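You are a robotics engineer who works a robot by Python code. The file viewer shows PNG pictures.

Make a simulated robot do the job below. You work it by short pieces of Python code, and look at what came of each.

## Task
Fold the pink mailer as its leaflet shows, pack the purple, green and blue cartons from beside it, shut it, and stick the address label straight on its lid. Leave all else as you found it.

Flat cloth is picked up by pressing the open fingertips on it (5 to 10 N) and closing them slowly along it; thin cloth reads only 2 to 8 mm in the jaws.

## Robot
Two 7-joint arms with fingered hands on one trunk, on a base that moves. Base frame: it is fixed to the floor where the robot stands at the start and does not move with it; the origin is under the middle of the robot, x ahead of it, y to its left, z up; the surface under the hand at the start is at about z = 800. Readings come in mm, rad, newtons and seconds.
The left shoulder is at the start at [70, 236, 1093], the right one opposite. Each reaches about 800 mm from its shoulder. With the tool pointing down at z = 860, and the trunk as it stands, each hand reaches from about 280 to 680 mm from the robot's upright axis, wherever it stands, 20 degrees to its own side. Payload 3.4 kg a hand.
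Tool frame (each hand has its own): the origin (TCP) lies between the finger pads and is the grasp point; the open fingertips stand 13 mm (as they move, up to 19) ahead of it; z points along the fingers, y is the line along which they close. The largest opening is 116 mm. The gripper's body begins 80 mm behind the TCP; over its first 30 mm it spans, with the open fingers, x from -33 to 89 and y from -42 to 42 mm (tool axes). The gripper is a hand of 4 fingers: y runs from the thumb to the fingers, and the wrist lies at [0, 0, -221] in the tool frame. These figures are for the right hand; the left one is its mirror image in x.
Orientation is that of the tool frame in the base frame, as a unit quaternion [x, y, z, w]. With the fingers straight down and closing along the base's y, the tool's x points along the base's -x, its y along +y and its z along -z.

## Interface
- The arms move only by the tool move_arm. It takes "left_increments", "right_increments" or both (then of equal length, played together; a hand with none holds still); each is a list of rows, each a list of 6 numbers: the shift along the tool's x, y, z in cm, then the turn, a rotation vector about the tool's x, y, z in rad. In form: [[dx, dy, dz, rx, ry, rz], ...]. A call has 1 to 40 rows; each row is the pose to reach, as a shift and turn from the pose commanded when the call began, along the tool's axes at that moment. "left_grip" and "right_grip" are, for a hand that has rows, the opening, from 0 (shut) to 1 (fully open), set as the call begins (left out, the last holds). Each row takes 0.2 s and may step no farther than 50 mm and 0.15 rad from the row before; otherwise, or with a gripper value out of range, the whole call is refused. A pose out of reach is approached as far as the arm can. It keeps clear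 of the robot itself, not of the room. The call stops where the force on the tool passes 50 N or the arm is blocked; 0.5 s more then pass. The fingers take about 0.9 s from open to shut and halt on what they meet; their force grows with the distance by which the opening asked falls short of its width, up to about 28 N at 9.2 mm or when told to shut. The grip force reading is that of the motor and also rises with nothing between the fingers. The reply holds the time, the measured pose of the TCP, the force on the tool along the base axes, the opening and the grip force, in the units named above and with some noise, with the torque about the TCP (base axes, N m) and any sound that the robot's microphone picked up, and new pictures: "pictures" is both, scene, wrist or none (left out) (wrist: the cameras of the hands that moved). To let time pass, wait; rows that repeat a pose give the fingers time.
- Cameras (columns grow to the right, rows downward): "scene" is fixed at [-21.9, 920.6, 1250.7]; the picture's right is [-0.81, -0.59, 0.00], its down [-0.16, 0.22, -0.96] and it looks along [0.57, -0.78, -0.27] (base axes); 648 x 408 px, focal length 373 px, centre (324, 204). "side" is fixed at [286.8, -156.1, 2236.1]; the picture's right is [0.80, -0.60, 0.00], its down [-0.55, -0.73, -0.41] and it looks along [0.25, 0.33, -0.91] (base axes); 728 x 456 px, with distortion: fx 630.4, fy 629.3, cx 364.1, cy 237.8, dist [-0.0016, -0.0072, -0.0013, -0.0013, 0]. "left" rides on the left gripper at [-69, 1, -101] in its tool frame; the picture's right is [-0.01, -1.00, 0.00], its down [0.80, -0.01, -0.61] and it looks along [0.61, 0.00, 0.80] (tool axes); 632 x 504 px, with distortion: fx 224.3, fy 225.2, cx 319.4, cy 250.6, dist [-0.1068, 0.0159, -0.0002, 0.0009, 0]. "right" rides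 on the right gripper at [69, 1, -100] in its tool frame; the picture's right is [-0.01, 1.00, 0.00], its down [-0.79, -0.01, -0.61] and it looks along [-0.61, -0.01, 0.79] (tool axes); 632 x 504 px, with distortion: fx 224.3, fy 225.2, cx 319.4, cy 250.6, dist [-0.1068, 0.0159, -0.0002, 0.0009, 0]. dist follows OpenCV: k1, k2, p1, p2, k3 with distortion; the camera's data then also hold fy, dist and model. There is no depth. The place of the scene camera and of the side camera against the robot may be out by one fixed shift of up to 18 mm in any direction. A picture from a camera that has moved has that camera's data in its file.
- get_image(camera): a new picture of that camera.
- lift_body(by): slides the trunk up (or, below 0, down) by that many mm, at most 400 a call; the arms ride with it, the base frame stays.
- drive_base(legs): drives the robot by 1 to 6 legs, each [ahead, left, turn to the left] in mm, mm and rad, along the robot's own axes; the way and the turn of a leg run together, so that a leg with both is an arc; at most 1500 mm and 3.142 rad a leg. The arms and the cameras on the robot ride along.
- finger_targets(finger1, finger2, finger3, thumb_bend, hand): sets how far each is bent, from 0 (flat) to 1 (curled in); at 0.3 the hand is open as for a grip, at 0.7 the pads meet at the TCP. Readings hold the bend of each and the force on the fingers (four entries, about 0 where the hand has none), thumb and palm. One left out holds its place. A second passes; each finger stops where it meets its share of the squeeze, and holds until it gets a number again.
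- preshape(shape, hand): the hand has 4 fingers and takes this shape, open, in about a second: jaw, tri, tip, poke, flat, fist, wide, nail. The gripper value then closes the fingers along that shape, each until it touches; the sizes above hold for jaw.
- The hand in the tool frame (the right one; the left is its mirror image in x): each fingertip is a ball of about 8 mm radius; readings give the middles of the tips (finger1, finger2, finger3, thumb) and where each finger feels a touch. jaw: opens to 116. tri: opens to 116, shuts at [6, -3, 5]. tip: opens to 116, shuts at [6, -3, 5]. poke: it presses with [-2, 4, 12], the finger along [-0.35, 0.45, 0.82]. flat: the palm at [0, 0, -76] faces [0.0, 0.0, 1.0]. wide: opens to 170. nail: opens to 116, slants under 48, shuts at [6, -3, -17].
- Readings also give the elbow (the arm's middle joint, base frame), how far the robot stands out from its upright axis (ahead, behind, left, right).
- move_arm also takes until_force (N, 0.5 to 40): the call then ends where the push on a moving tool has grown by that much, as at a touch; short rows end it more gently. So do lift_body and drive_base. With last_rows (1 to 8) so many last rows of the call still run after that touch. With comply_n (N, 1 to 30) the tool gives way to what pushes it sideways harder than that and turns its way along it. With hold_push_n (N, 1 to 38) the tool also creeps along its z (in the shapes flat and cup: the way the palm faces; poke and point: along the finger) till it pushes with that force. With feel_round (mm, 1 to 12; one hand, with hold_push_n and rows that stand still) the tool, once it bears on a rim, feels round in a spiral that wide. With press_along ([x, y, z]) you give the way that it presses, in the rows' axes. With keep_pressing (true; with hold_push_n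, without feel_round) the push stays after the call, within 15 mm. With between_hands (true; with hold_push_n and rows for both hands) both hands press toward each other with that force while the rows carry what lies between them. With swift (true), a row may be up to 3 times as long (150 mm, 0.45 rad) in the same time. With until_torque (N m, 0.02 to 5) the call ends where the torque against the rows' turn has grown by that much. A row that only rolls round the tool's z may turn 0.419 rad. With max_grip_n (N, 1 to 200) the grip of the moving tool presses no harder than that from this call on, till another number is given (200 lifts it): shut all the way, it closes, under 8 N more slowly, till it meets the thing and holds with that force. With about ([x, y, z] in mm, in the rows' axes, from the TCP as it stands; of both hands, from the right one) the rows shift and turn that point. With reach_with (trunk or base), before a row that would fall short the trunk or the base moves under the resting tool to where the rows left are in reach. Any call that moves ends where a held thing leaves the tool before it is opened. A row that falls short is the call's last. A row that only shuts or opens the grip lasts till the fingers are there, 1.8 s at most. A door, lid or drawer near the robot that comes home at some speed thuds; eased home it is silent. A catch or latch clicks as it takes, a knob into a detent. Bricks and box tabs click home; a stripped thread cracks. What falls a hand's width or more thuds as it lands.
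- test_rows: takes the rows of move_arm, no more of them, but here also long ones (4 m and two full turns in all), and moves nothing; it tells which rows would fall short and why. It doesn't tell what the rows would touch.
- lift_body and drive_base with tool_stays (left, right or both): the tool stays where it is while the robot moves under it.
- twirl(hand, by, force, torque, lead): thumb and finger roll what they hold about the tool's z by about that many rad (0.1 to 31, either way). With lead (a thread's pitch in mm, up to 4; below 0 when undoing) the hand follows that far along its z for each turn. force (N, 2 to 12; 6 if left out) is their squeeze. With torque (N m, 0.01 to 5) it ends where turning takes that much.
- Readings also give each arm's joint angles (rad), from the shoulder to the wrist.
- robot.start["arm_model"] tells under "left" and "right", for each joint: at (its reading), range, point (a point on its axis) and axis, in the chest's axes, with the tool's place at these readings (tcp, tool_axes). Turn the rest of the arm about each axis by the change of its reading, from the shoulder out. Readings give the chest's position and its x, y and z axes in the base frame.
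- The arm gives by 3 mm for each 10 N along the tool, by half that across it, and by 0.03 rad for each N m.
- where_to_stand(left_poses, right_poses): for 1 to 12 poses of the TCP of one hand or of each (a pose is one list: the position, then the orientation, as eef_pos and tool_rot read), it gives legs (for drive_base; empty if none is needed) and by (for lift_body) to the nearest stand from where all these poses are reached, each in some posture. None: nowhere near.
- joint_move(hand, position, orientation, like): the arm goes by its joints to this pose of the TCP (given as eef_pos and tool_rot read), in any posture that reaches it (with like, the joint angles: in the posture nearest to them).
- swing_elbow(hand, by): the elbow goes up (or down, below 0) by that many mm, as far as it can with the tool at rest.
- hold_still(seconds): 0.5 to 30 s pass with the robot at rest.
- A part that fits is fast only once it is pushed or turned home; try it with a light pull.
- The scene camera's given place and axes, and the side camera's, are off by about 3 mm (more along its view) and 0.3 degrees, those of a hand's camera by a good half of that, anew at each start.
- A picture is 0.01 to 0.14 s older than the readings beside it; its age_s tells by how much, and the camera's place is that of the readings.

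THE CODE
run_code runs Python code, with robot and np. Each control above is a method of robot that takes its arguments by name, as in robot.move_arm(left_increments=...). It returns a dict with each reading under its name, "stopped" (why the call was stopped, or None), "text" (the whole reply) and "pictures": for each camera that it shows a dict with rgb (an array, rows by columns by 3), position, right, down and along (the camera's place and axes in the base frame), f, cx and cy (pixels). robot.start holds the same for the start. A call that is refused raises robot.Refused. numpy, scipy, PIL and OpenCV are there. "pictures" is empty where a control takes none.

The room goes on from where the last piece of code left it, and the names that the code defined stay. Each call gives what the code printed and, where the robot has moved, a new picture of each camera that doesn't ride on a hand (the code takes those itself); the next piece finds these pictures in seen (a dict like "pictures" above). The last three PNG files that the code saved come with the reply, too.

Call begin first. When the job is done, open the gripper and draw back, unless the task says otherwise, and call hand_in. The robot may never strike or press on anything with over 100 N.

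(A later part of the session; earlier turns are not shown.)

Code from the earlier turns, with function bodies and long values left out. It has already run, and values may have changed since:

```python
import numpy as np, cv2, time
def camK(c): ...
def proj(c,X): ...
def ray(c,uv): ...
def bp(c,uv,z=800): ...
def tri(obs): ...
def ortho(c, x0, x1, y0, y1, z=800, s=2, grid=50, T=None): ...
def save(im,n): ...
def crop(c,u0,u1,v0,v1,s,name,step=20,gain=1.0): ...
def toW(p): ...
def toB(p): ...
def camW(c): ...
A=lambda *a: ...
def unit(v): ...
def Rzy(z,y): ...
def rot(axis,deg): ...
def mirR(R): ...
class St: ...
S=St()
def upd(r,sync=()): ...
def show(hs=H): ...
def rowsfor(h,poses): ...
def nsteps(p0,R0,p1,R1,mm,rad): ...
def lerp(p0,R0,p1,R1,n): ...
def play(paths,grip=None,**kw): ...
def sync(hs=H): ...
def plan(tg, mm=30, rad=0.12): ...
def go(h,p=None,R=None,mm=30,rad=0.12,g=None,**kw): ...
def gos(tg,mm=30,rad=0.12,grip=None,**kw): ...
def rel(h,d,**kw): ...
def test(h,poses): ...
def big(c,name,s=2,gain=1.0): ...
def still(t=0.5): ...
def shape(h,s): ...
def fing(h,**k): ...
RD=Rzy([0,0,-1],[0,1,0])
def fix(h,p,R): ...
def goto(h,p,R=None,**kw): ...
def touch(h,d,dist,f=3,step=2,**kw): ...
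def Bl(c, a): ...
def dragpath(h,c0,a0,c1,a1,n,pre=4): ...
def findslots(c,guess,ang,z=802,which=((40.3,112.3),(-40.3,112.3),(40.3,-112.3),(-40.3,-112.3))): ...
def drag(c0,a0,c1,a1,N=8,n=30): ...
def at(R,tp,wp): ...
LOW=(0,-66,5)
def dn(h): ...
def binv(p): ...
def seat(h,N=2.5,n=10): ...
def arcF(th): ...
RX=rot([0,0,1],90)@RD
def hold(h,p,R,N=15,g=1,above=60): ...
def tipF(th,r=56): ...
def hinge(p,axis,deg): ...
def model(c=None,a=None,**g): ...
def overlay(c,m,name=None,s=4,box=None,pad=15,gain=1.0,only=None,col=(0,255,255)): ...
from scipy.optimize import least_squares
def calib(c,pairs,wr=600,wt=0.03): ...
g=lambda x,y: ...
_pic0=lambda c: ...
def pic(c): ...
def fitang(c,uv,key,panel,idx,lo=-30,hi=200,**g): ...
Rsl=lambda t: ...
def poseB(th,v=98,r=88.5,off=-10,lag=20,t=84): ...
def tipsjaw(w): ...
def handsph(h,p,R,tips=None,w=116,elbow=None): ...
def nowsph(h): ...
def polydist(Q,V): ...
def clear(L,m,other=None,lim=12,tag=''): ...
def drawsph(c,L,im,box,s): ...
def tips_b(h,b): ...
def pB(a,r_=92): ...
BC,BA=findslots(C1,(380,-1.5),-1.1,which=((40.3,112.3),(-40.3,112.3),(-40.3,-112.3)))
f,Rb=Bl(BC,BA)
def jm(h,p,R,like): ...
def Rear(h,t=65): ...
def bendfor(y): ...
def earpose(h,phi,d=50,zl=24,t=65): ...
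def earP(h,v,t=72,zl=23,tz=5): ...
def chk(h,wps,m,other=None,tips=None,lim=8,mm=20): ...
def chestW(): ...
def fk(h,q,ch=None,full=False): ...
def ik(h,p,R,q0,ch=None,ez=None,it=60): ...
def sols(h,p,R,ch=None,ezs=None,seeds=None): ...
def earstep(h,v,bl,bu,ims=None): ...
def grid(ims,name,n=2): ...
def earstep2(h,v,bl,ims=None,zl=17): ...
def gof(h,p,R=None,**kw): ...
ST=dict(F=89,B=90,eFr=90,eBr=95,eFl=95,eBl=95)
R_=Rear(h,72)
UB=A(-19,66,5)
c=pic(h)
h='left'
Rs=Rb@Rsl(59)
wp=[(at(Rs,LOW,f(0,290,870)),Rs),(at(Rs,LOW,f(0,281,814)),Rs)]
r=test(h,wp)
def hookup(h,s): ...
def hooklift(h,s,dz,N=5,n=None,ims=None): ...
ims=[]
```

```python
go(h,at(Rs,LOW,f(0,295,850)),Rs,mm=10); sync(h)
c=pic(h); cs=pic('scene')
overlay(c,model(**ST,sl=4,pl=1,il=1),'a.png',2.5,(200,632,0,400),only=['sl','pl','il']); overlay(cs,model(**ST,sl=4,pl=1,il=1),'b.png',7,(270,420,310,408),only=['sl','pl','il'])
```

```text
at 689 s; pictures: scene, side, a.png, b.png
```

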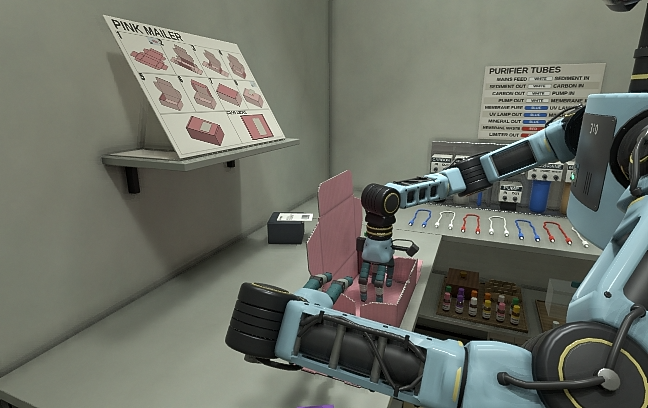

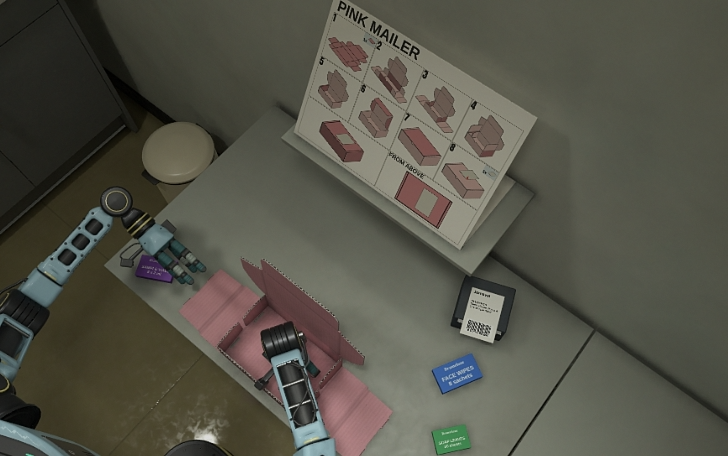

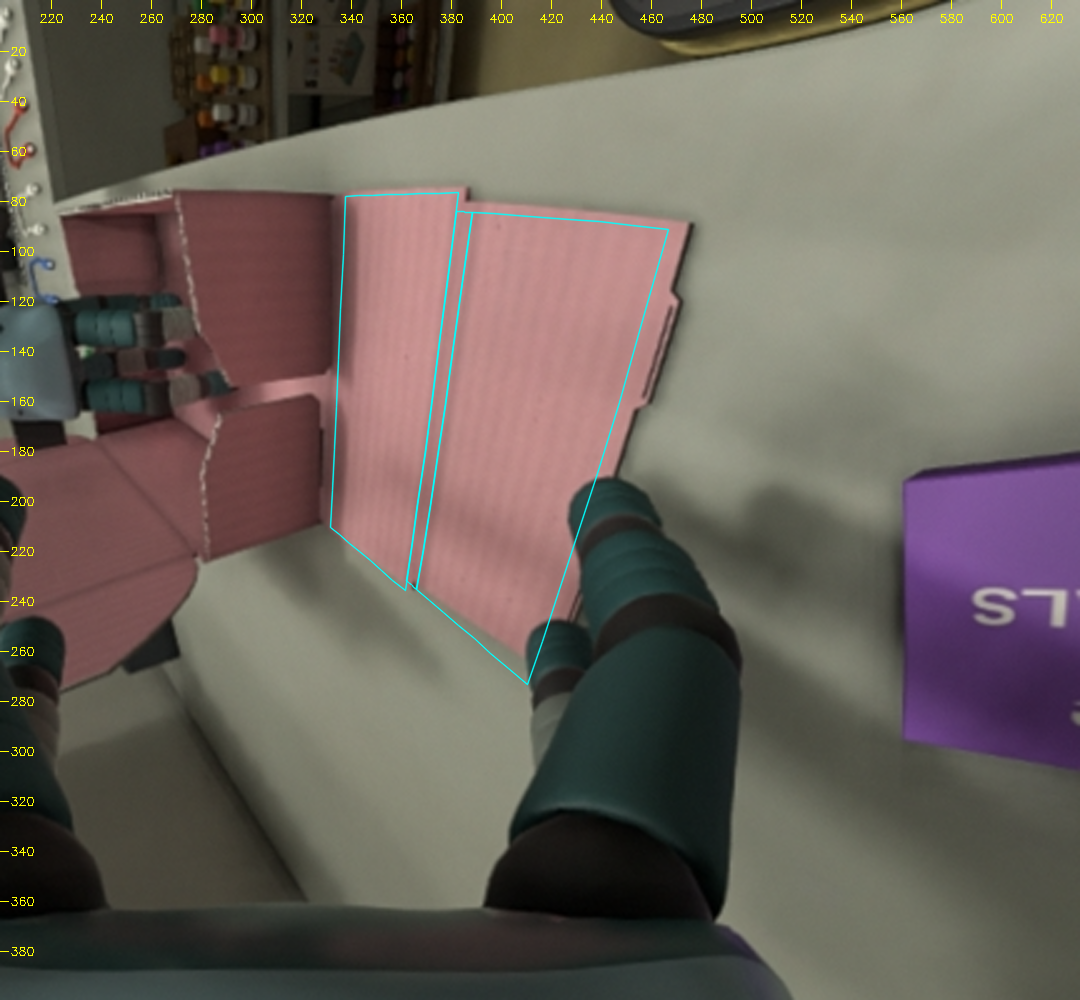

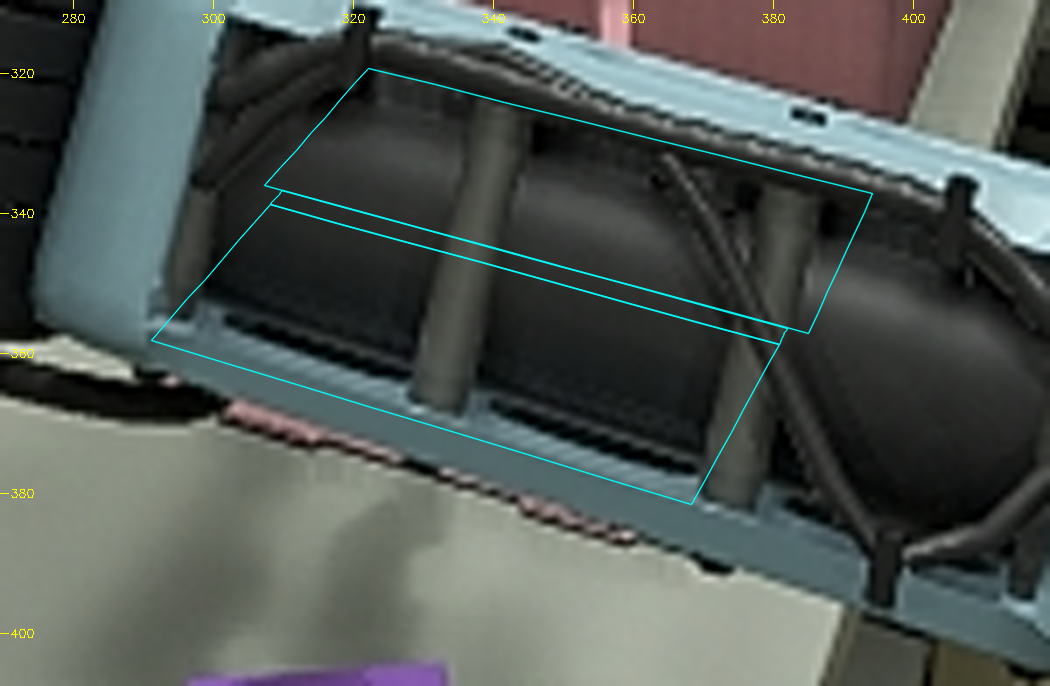

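```python
goto(h,at(Rs,LOW,f(0,278,814)),Rs,mm=10); hookup(h,1)
rel(h,Rb@A(0,-0.5,0),mm=1); sync(h)
ims=[]; ok=True
for dz in (8,10,10):
    ok=hooklift(h,1,dz,5)
    if not ok: break
if ok:
    ims.append(crop(pic(h),280,560,40,330,2.2,None,step=0))
    z=S.tips[h][2][2]; rel(h,Rb@A(0,2.5,830-z),mm=1); r=still(0.5); print(r[h+'_finger forces'],binv(S.tips[h][2]))
    ims.append(crop(pic(h),280,560,40,330,2.2,None,step=0))
    rel(h,Rb@A(0,6,0),mm=0.5); rel(h,Rb@A(0,12,0),mm=3)
    ims.append(crop(pic(h),280,560,40,330,2.2,None,step=0))
    go(h,at(Rs,LOW,f(0,286,812)),Rs,mm=4); c=pic(h)
    ims.append(overlay(c,model(**ST,sl=4,pl=3,il=3),None,2.2,(280,560,40,330),only=['sl','pl','il']))
    grid(ims,'a.png')
```

```text
[array([ 18.1, 277.2, 809.3]), array([-20.4, 277.8, 810.1])] [0.43 0.93 3.1 ]
[array([ 17.5, 276.6, 809.8]), array([-18.2, 276.8, 808.6])] [-0.11  1.26  3.7 ] [0.1, 0.1, 0.1, 0.1, 3.6, 0.0]
[array([ 17.5, 272.6, 809.3]), array([-18.4, 271.7, 809.4])] [0.16 1.51 2.2 ] [0.1, 0.0, 0.1, 0.0, 2.7, 0.1]
[array([ 20.2, 270.4, 808.7]), array([-17. , 270.2, 809.8])] [-1.33  1.76  3.3 ] [0.1, 0.0, 2.6, 0.0, 0.4, 0.0]
[array([ 19.6, 269.7, 810.6]), array([-18.6, 268.4, 811. ])] [-0.37  3.17  3.5 ] [0.0, 0.0, 1.9, 0.0, 2.3, 0.0]
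[array([ 17.5, 269. , 810.7]), array([-20. , 269.2, 810.5])] [-0.06  3.61  0.8 ] [0.0, 0.0, 2.7, 0.0, 2.3, 0.1]
[array([ 19. , 269.1, 819. ]), array([-19.6, 268.7, 818.3])] [0.39 5.05 0.1 ] [0.1, 0.1, 2.0, 0.0, 3.3, 0.0]
[array([ 17.6, 267.8, 828.5]), array([-20.2, 265.8, 829.6])] [-0.05  3.2  -0.7 ] [0.0, 0.0, 3.1, 0.0, 0.1, 0.0]
[array([ 18.1, 266.8, 839.1]), array([-18.6, 265.1, 838.7])] [-0.09  4.75  0.8 ] [0.1, 0.0, 4.5, 0.1, 0.7, 0.1]
[0.0, 0.0, 0.0, 0.1, 0.1, 0.0] [ 18.64 265.74 830.03]
at 716 s; pictures: scene, side, a.png
```

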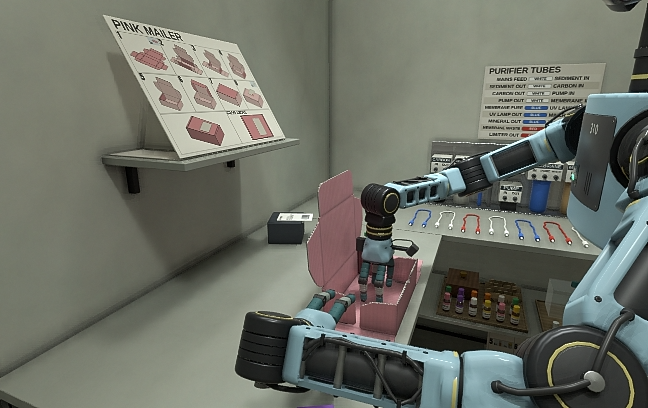

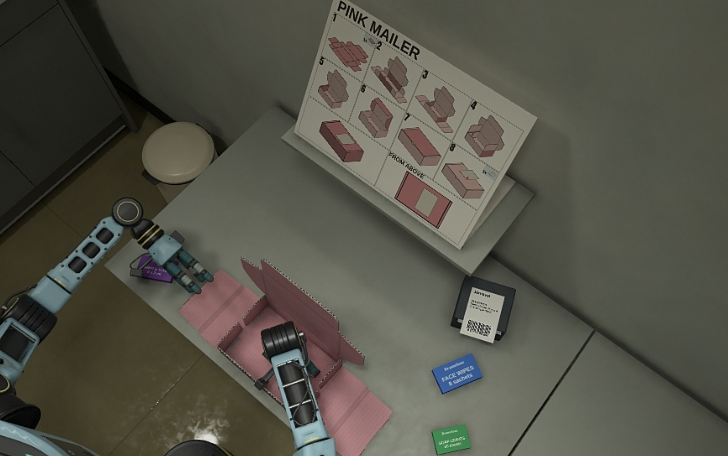

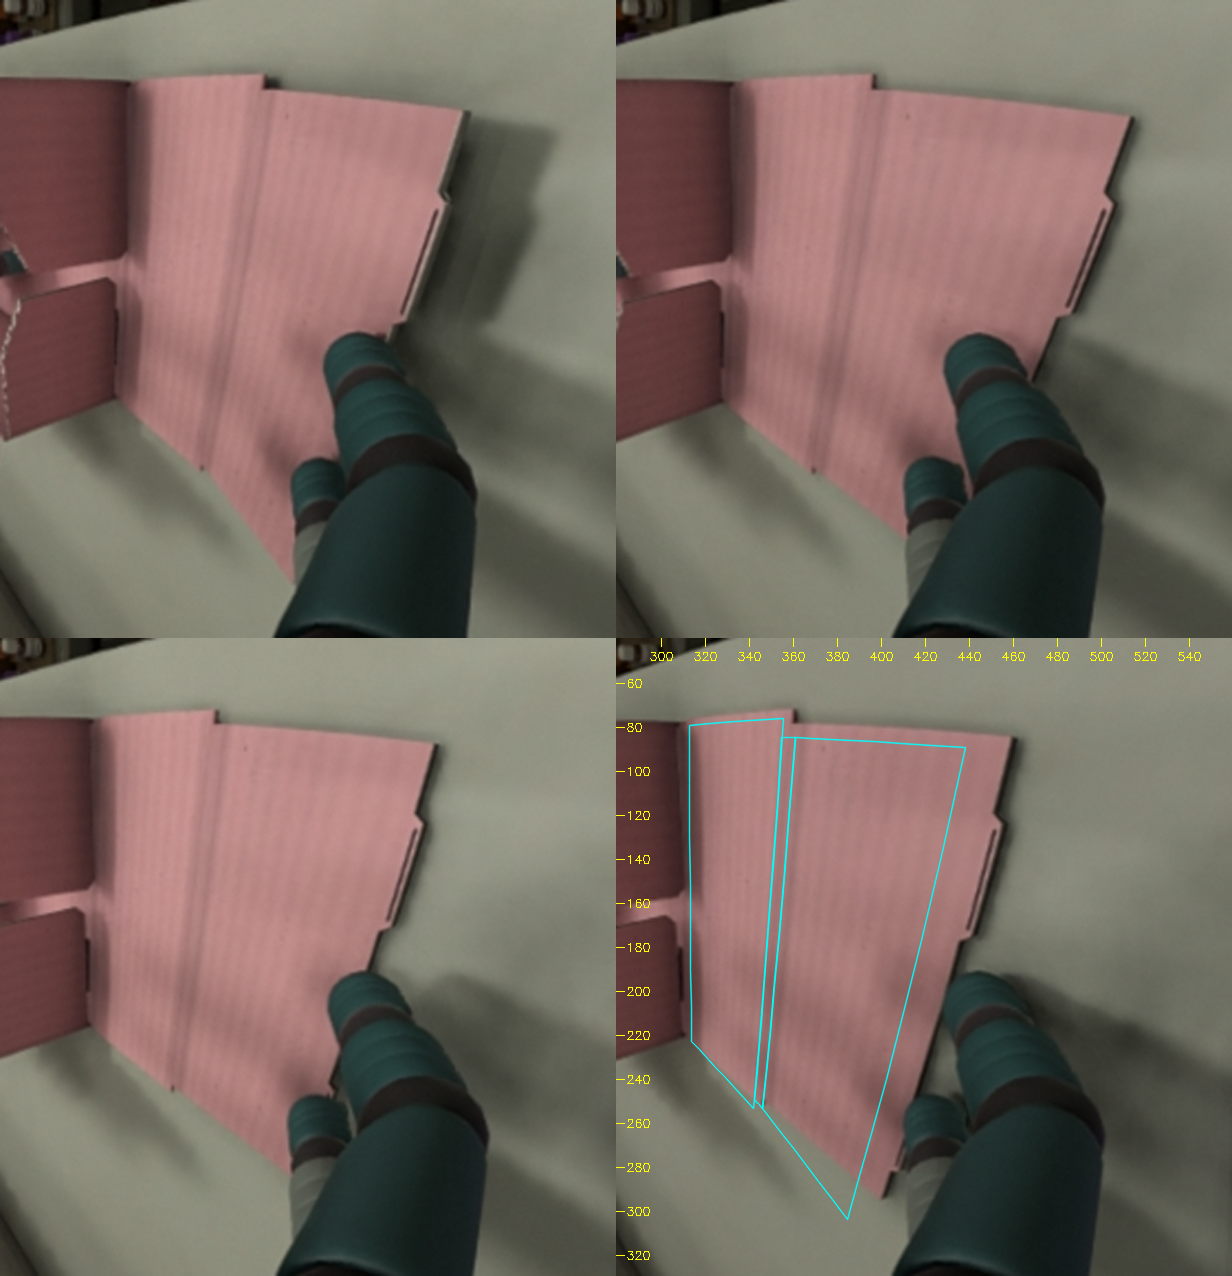

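```python
h='left'; Rs2=Rb@Rsl(78)
go(h,at(Rs,LOW,f(-20,292,830)),Rs,mm=8); go(h,at(Rs2,LOW,f(-38,292,830)),Rs2,mm=8); sync(h); goto(h,at(Rs2,LOW,f(-38,286,812)),Rs2,mm=6); show(h)
print([binv(t).round(0).tolist() for t in S.tips[h]])
h='right'; sync(h); rel(h,[0,0,20],mm=8); sync(h)
wp=[(f(-10,-30,905),Rb@RD),(f(-76,0,905),Rb@RX)]
chk(h,wp,model(**ST),nowsph('left'),lim=15); r=test(h,wp+[(f(-76,0,857),Rb@RX)])
if 'every row' in r['text']:
    gos({h:wp},mm=15,grip={h:0.35}); sync(h); goto(h,*wp[1]); 
    c=pic(h); overlay(c,model(**ST),'a.png',2,(0,632,0,504))
```

```text
left p [346.  276.1 877.7] err [0.  0.8 0.1] z [-0.02 -0.98 -0.21] y [-0.   -0.21  0.98] F [-0.3 -0.  -0.4] w 114.6 ff [0.1, 0.1, 0.0, 0.0, 0.0, 0.0]
    q [ 0.32  0.64 -0.07  1.04  1.94 -1.81 -1.77] elb [ 67. 399. 991.] bend [0.3, 0.3, 0.3, 0.31] t 719.8
[[-58.0, 259.0, 941.0], [-19.0, 259.0, 942.0], [-18.0, 287.0, 812.0], [-55.0, 289.0, 812.0]]
  OFF right [ -1.1  -2.1 -13. ]
chk n=19: mid2/eBr:12@0
every row is in reach
right fingertips at the last pose, as now bent (base frame): [[225.0, 182.0, 853.0], [217.0, 219.0, 853.0], [302.0, 239.0, 853.0], [310.0, 203.0, 853.0]]
at 726 s; pictures: scene, side, a.png
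```

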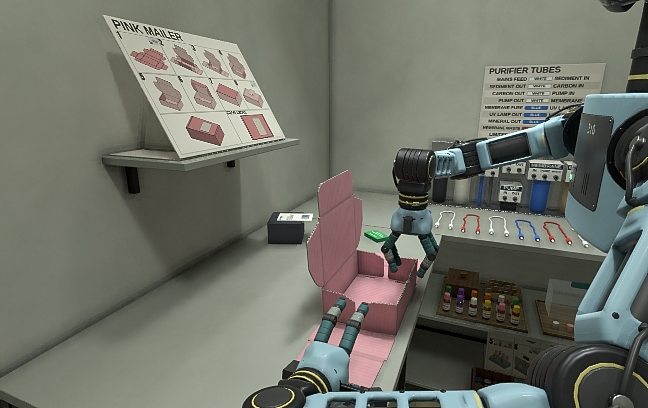

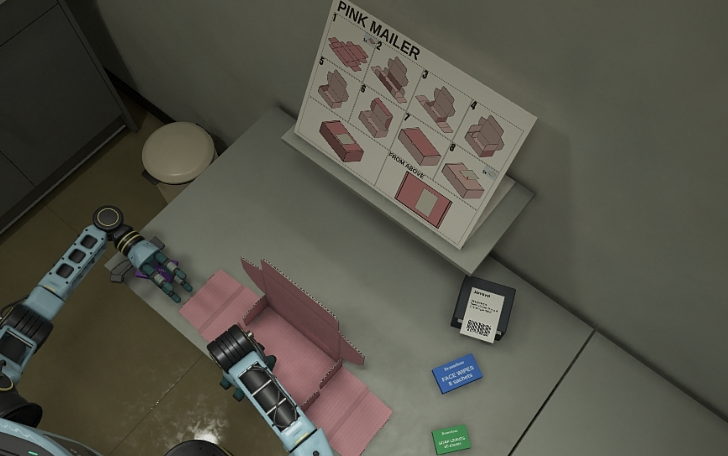

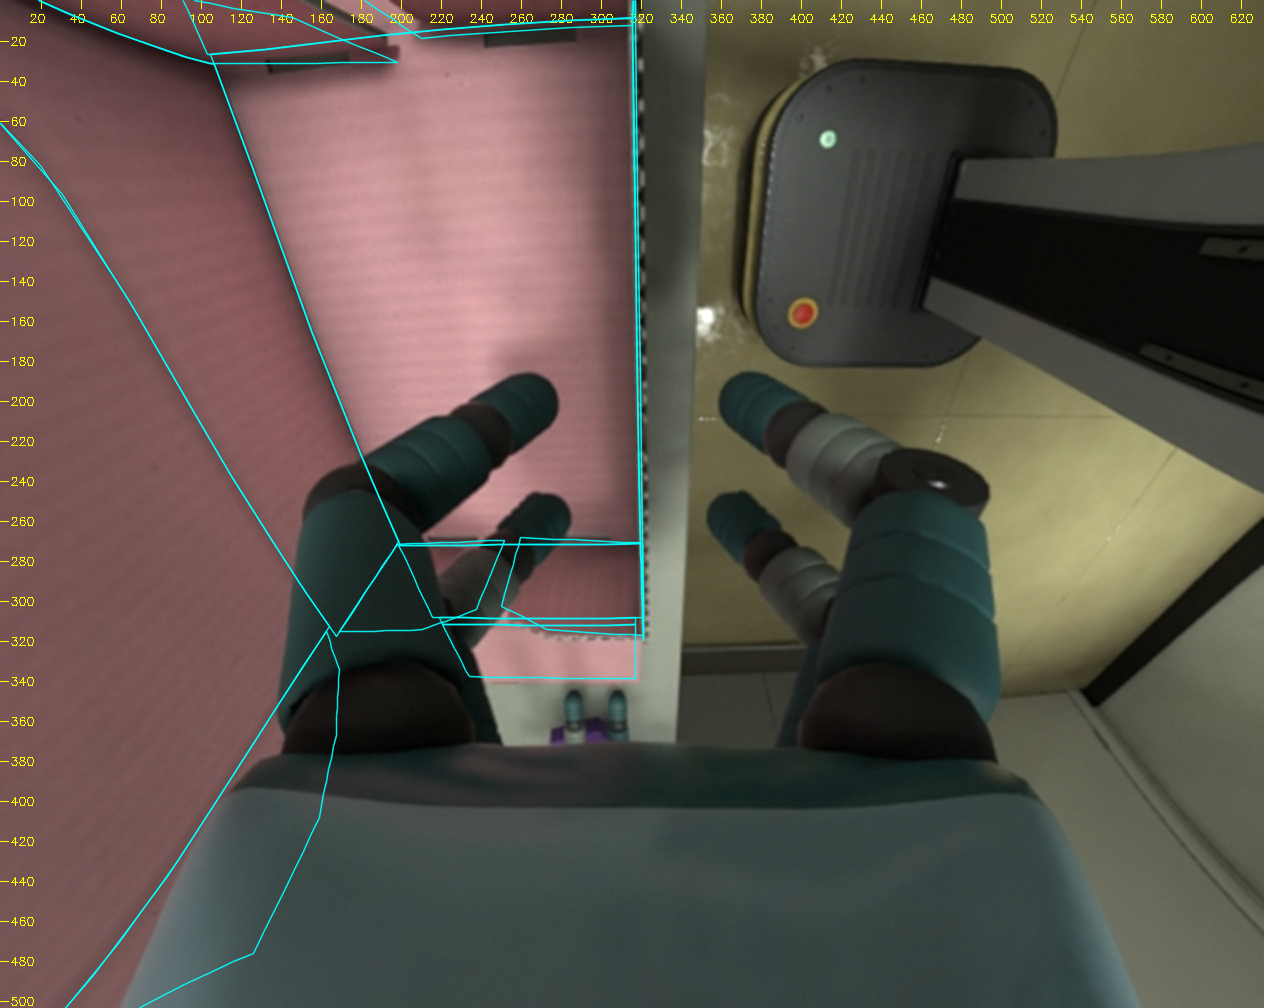

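```python
def grip(h,g,n=4,**kw): return play({h:[(S.cp[h],S.cR[h])]*n},grip={h:g},**kw)
def arcabout(h,c,axis,deg,n):
    return [(A(*c)+rot(axis,deg*i/n)@(S.cp[h]-A(*c)),rot(axis,deg*i/n)@S.cR[h]) for i in range(1,n+1)]
goto(h,f(-77.5,0,858),Rb@RX,mm=10)
r=grip(h,0,6,max_grip_n=10); print(r[h+'_grip_width'],r[h+'_finger forces'],S.F[h])
pc=f(77.5,0,800); p_pinch=(S.cp[h].copy(),S.cR[h].copy())
r=play({h:arcabout(h,pc,Rb[:,1],17,16)}); r=still(0.6); print(r[h+'_finger forces'],S.F[h])
big(pic('left'),'a.png')
```

```text
0.0 [9.6, 10.5, 9.5, 0.0, 10.3, 0.0] [ 0.05  0.19 -0.3 ]
[9.7, 10.1, 10.0, 0.0, 10.0, 0.1] [ 0.44  0.1  -0.2 ]
at 735 s; pictures: scene, side, a.png
```

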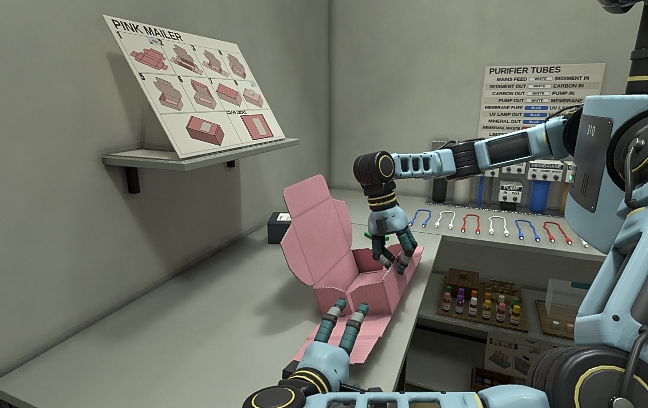

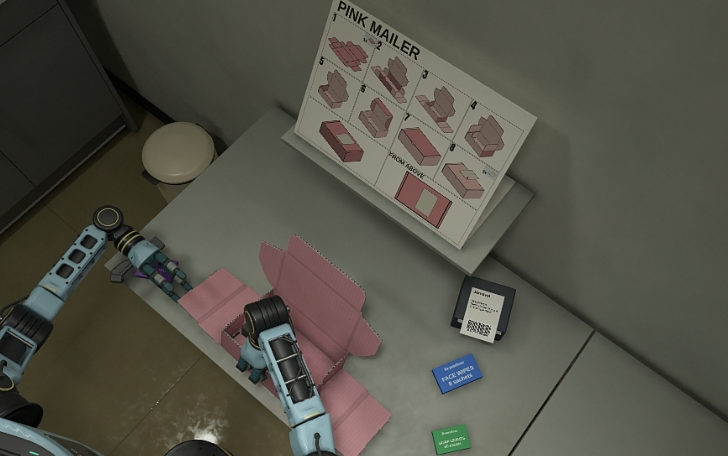

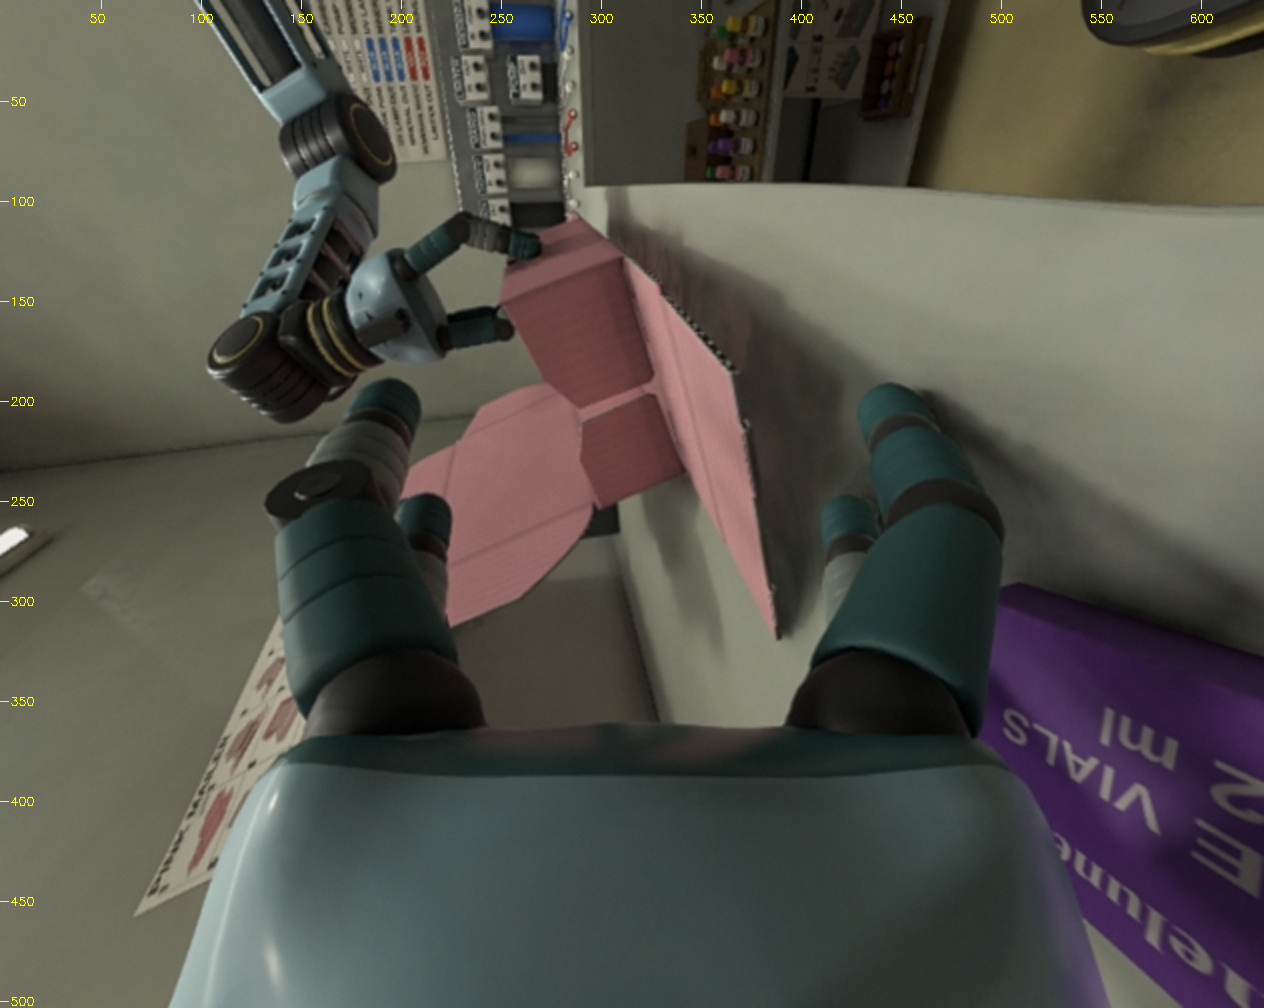

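```python
go('left',at(Rs2,LOW,f(-38,243,812)),Rs2,mm=5); print(S.r['left_finger forces'])
r=play({h:arcabout(h,pc,Rb[:,1],-17,16)}); rel(h,[0,0,-1],mm=1); r=still(0.6); print(r['left_finger forces'],S.F[h],S.F['left'])
def sidepose(h,a,r=120,u=0,t=78,off=-10):
    s=1 if h=='left' else -1; R=Rb@(Rsl(t) if s==1 else rot([1,0,0],t)@RD); a=np.radians(a)
    return at(R,LOW,f(u,s*(118+r*np.cos(a)-off*np.sin(a)),801+r*np.sin(a)+off*np.cos(a))),R
for a in (15,30,45,55,65):
    p,R=sidepose('left',a,112,-10); clear(handsph('left',p,R),model(**ST,sl=a),nowsph('right'),lim=8,tag=str(a))
big(pic('left'),'a.png')
```

```text
[0.1, 0.0, 0.2, 0.0, 0.0, 0.0]
[0.0, 0.1, 0.2, 0.1, 0.2, 0.1] [ 0.42 -0.41 -0.1 ] [ 0.82  0.42 -0.9 ]
15 mid3/il:-5 mid2/il:-5 tip3/il:1 tip2/il:1 prox3/il:2 prox2/il:2
30 tip3/il:1 tip2/il:1 mid3/il:2 mid2/il:2
45 tip3/il:1 tip2/il:1 mid3/il:3 mid2/il:3
55 tip3/il:1 tip2/il:1 mid3/il:4 mid2/il:4
65 tip3/il:1 tip2/il:1 mid3/il:5 mid2/il:5
at 743 s; pictures: scene, side, a.png
```

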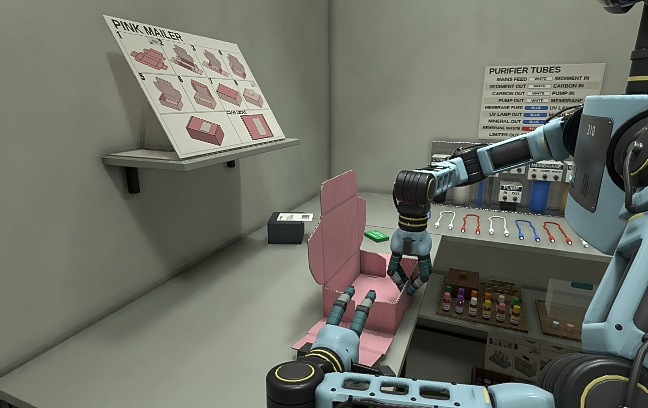

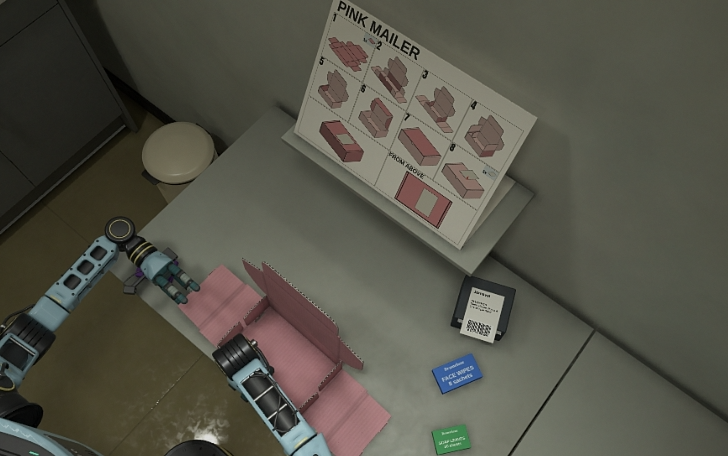

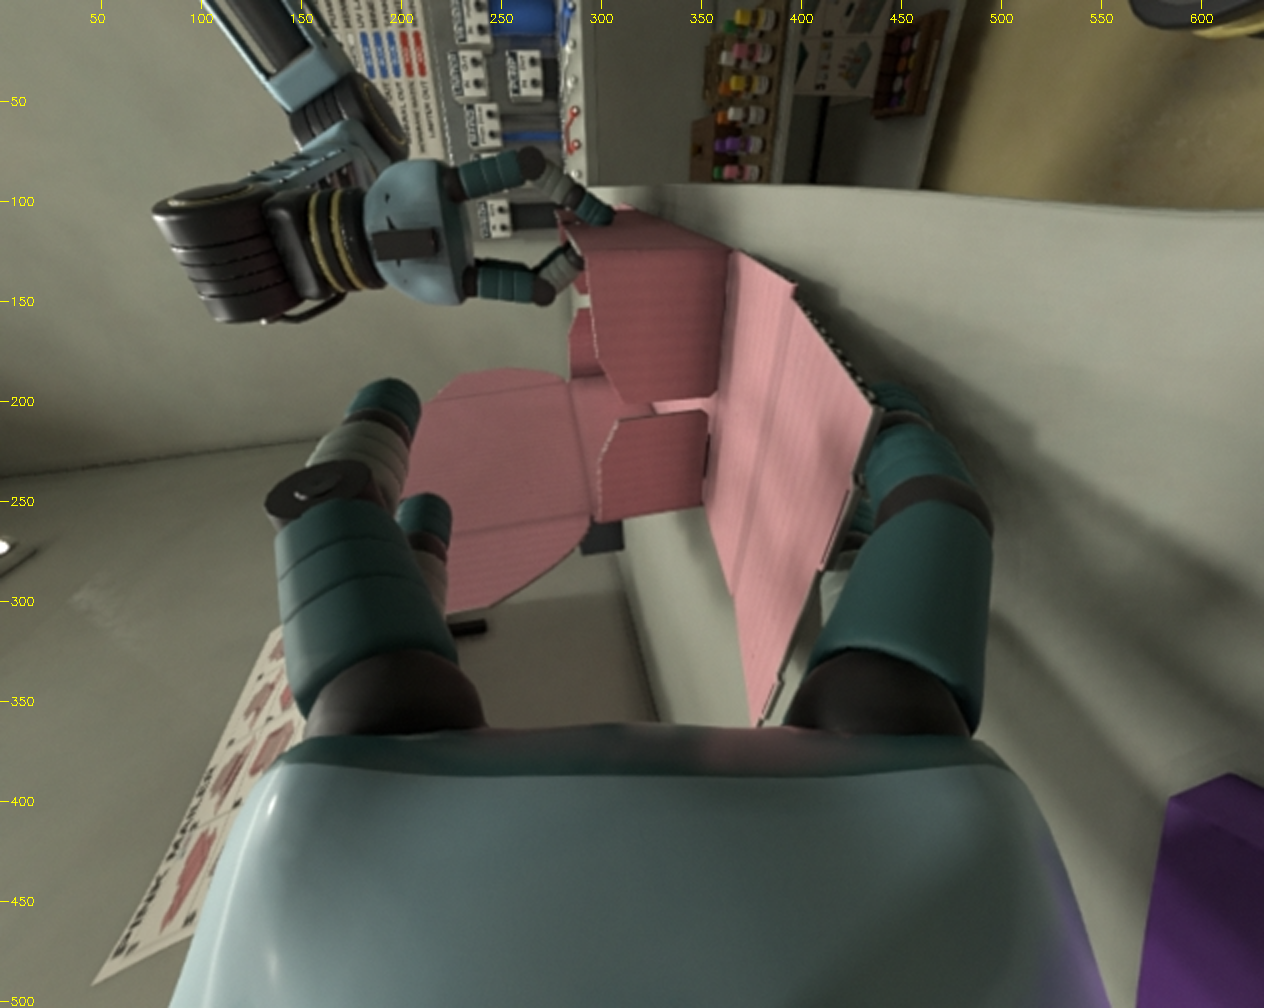

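```python
r=play({'right':[(S.cp['right'],S.cR['right'])]*6},hold_push_n=6,keep_pressing=True); print(S.F['right'],S.p['right'],r['right_finger forces'])
h='left'; ims=[]
for a,r_,u in ((16,120,-30),(32,105,-10),(50,95,0),(70,90,0),(86,88,0)):
    gos({h:[sidepose(h,a,r_,u)]},mm=4); r=still(0.5); print(a,r[h+'_finger forces'],S.F[h],S.F['right'])
    if a in (50,70,86): ims.append(overlay(pic('side'),model(**ST,sl=a),None,4,(170,330,240,380),gain=1.4,only=['base','sl','pl','il']))
cs1=pic('scene')
gos({h:[sidepose(h,a,90) for a in (75,62,50,42)]},mm=3); still(0.5)
ims.append(overlay(pic('side'),model(**ST,sl=55),None,4,(170,330,240,380),gain=1.4,only=['base','sl','pl','il'])); grid(ims,'a.png')
overlay(pic(h),model(**ST,sl=55),'b.png',2,(0,632,0,504))
```

```text
[-0.61  0.87  5.6 ] [302.13  -1.36 855.8 ] [11.0, 10.5, 11.4, 0.0, 9.6, 0.1]
16 [0.0, 0.1, 0.3, 0.1, 0.3, 0.0] [-0.49  0.12 -1.  ] [ 0.03 -0.32  5.2 ]
32 [0.1, 0.0, 0.5, 0.0, 1.1, 0.0] [-0.75  2.03 -0.6 ] [ 1.13 -1.3   5.9 ]
50 [0.0, 0.0, 0.1, 0.1, 1.4, 0.0] [-0.43  2.06  0.5 ] [ 1.   -0.55  5.8 ]
70 [0.1, 0.0, 0.0, 0.0, 1.3, 0.0] [ 0.65  0.98 -0.6 ] [ 0.67 -1.09  5.5 ]
86 [0.0, 0.1, 0.0, 0.0, 1.0, 0.1] [-0.84  1.23  0.8 ] [ 0.9  -0.53  5.3 ]
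at 763 s; pictures: scene, side, a.png, b.png
```

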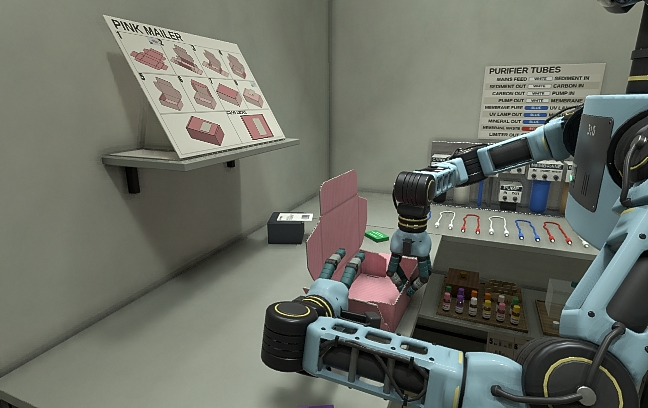

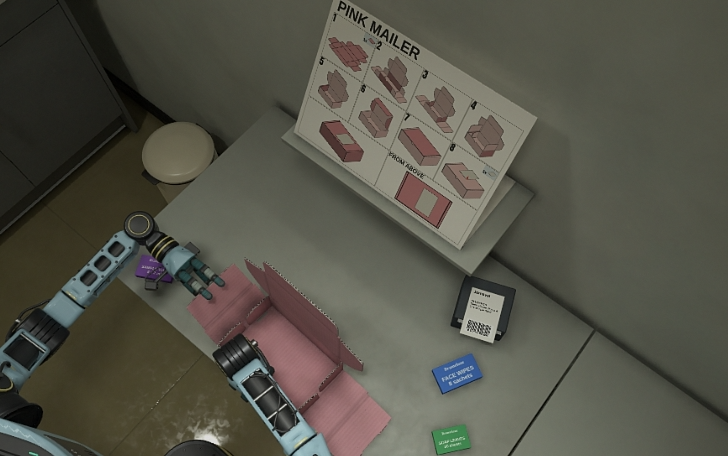

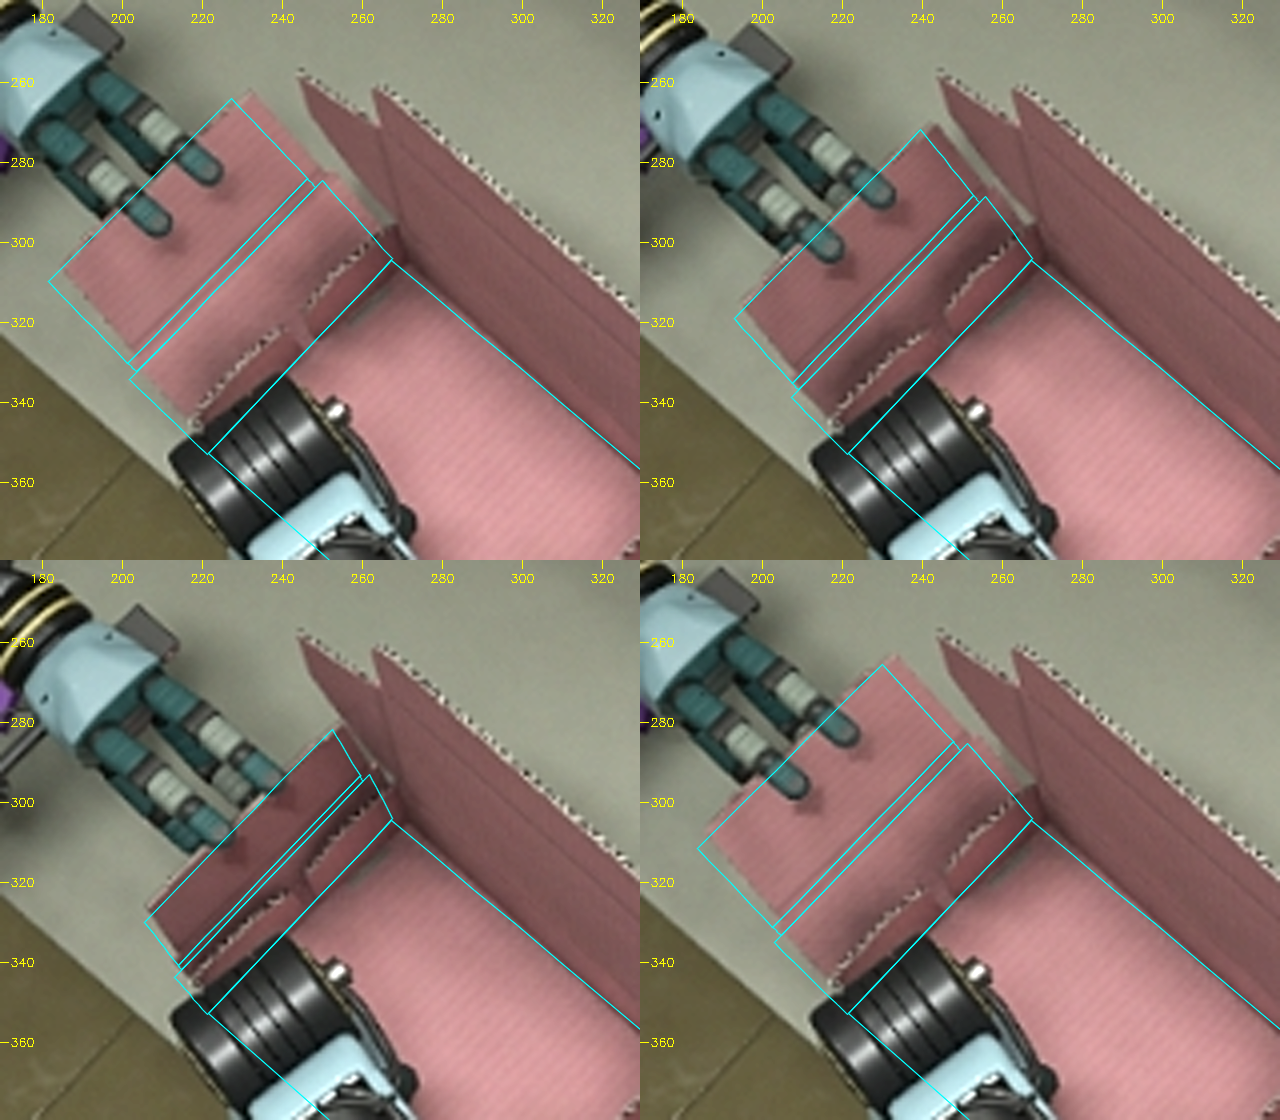

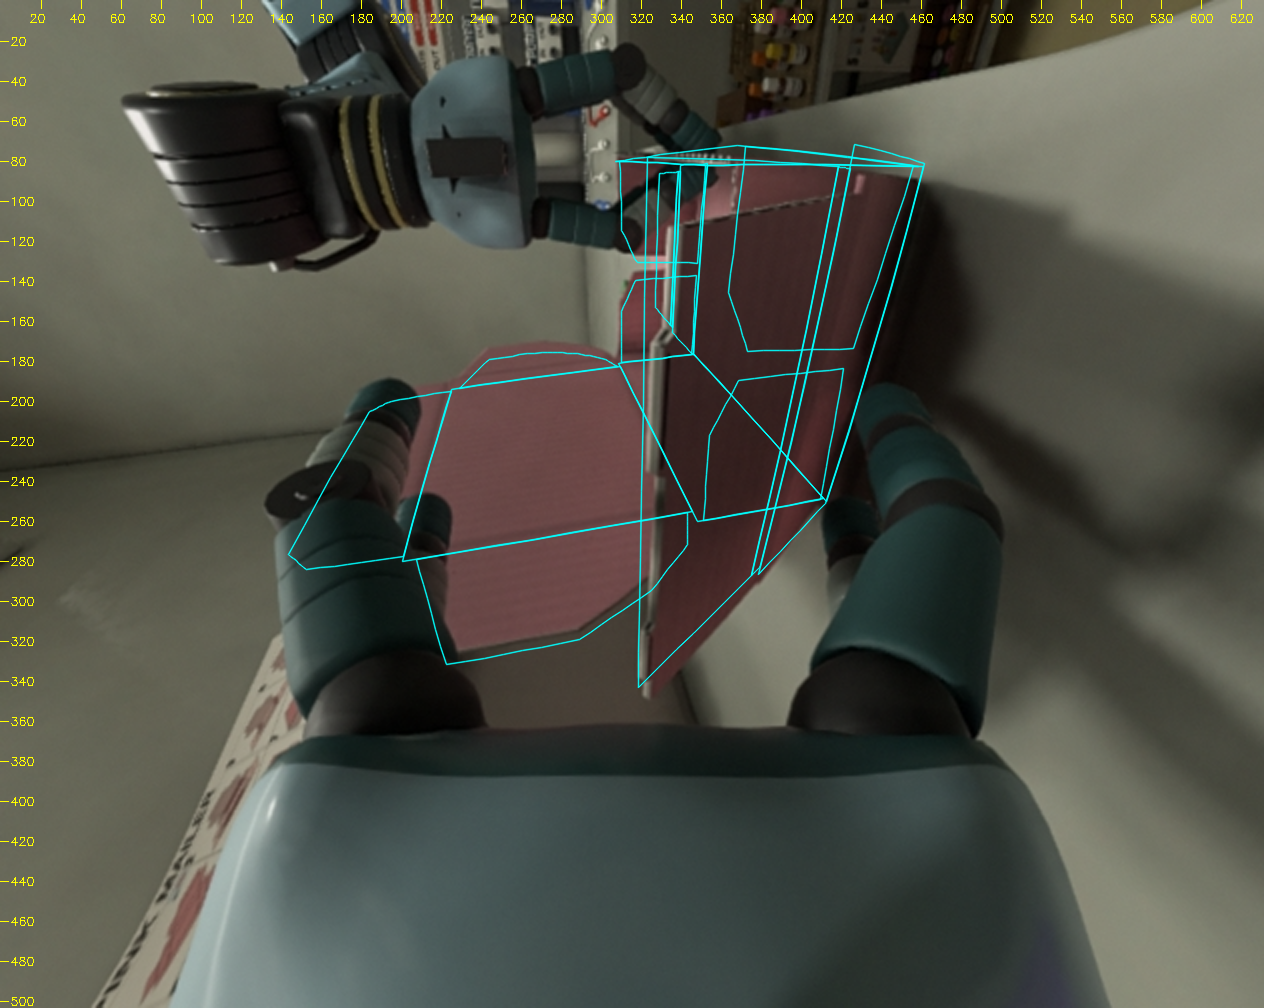

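```python
from scipy.ndimage import map_coordinates, gaussian_filter
def visible(c,X,own,m,sph):
    o=c['position']; D=X-o; vis=np.ones(len(X),bool)
    for k,V in m.items():
        n=unit(np.cross(V[1]-V[0],V[2]-V[1])); den=D@n; t=((V[0]-o)@n)/np.where(np.abs(den)<1e-9,1e-9,den)
        Q=o+D*t[:,None]; ins=(t>0)&((1-t)*np.linalg.norm(D,axis=1)>6)
        for i in range(len(V)): e=V[(i+1)%len(V)]-V[i]; ins&=(np.cross(e,Q-V[i])@n)>=-1.0*np.linalg.norm(e)
        vis&=~(ins&(own!=k))
    L=np.linalg.norm(D,axis=1); U=D/L[:,None]
    for n_,q,r in sph:
        if np.linalg.norm(q-o)<r+8: continue
        s=U@(q-o); d=np.linalg.norm(q-o-U*s[:,None],axis=1); vis&=~((s>0)&(s<L)&(d<r+3))
    return vis
def fitbox(cams,st,free=(),c0=None,a0=None,wins=(6,4,3,2),pose=True,skip=()):
    x=np.array([*(BC if c0 is None else c0),BA if a0 is None else a0]+[st.get(k,0) for k in free],float); x0=x.copy()
    mk=lambda x: model(x[:2],x[2],**{**st,**dict(zip(free,x[3:]))})
    def samples(m):
        P_=[];T_=[];O_=[]
        for k,V in m.items():
            if k in skip: continue
            for i in range(len(V)):
                a,b=V[i],V[(i+1)%len(V)]; n=NS.setdefault((k,i),int(np.linalg.norm(b-a)/7))
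                if n<2: continue
                s=(np.arange(n)+.5)/n; P_.append(a+(b-a)*s[:,None]); T_.append(np.tile(unit(b-a),(n,1))); O_+=[k]*n
        return np.vstack(P_),np.vstack(T_),np.array(O_)
    NS={}; sph=nowsph('left')+nowsph('right')
    ims=[gaussian_filter(c['rgb'].astype(float),(0.7,0.7,0)) for c in cams]
    for w in wins:
        m=mk(x); X,T,own=samples(m); obs=[]
        for c,im in zip(cams,ims):
            uv=proj(c,X); t=proj(c,X+T)-uv; ln=np.linalg.norm(t,axis=1); nr=np.stack([-t[:,1],t[:,0]],1)/ln[:,None]
            ok=visible(c,X,own,m,sph)&np.isfinite(ln)&(uv[:,0]>8)&(uv[:,1]>8)&(uv[:,0]<im.shape[1]-8)&(uv[:,1]<im.shape[0]-8)
            idx=np.where(ok)[0]; ss=np.arange(-w-1,w+1.01,0.25)
            pts=uv[idx,None]+nr[idx,None]*ss[None,:,None]
            pr=np.stack([map_coordinates(im[...,k],[pts[...,1],pts[...,0]],order=1) for k in range(3)],-1)
            gr=np.linalg.norm(pr[:,8:]-pr[:,:-8],axis=-1); sc=ss[4:-4]; g2=np.clip(gr-0.5*gr.max(1,keepdims=True),0,None)
            off=(g2*sc).sum(1)/(g2.sum(1)+1e-9); good=gr.max(1)>14
            obs.append((c,idx[good],uv[idx[good]]+nr[idx[good]]*off[good,None],nr[idx[good]]))
        def res(x):
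            X,_,_=samples(mk(x)); r=[((proj(c,X[i])-u)*n).sum(1) for c,i,u,n in obs]
            return np.nan_to_num(np.concatenate(r+[(x-x0)*np.r_[[0.02 if pose else 50]*3,[0.03]*len(free)]]))
        s=least_squares(res,x,loss='soft_l1',f_scale=0.7,max_nfev=12,diff_step=1e-4); x=s.x
    print('fit',x[:3].round(2),dict(zip(free,x[3:].round(1).tolist())),'n',[len(o[1]) for o in obs],'med',np.median(np.abs(s.fun)).round(2))
    return x[:2],float(x[2]),{**st,**dict(zip(free,x[3:].tolist()))}
h='right'; grip(h,0.4,4,max_grip_n=200); sync(h); rel(h,[0,0,50],mm=10); sync(h)
go(h,f(-50,-40,980),Rb@RD,g=1); sync(h)
go('left',*sidepose('left',36,110),mm=8)
ST.update(sl=54); t0=time.time()
cams=[pic('right'),pic('side'),pic('scene')]
BC,BA,ST=fitbox(cams,ST,free=('F','B','L','sl','il','eFl','eBl','eFr','eBr','dl','dr','sr')); f,Rb=Bl(BC,BA); print(time.time()-t0)
overlay(cams[0],model(**ST),'a.png',2,(0,632,0,504)); overlay(cams[1],model(**ST),'b.png',4,gain=1.4)
```

```text
fit [378.43  -4.93  -2.88] {'F': 89.2, 'B': 88.4, 'L': -2.1, 'sl': 48.5, 'il': 7.3, 'eFl': 88.1, 'eBl': 96.4, 'eFr': 94.8, 'eBr': 99.3, 'dl': -1.2, 'dr': -2.2, 'sr': 2.3} n [410, 434, 472] med 0.64
11.550658226013184
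at 770 s; pictures: scene, side, a.png, b.png
```

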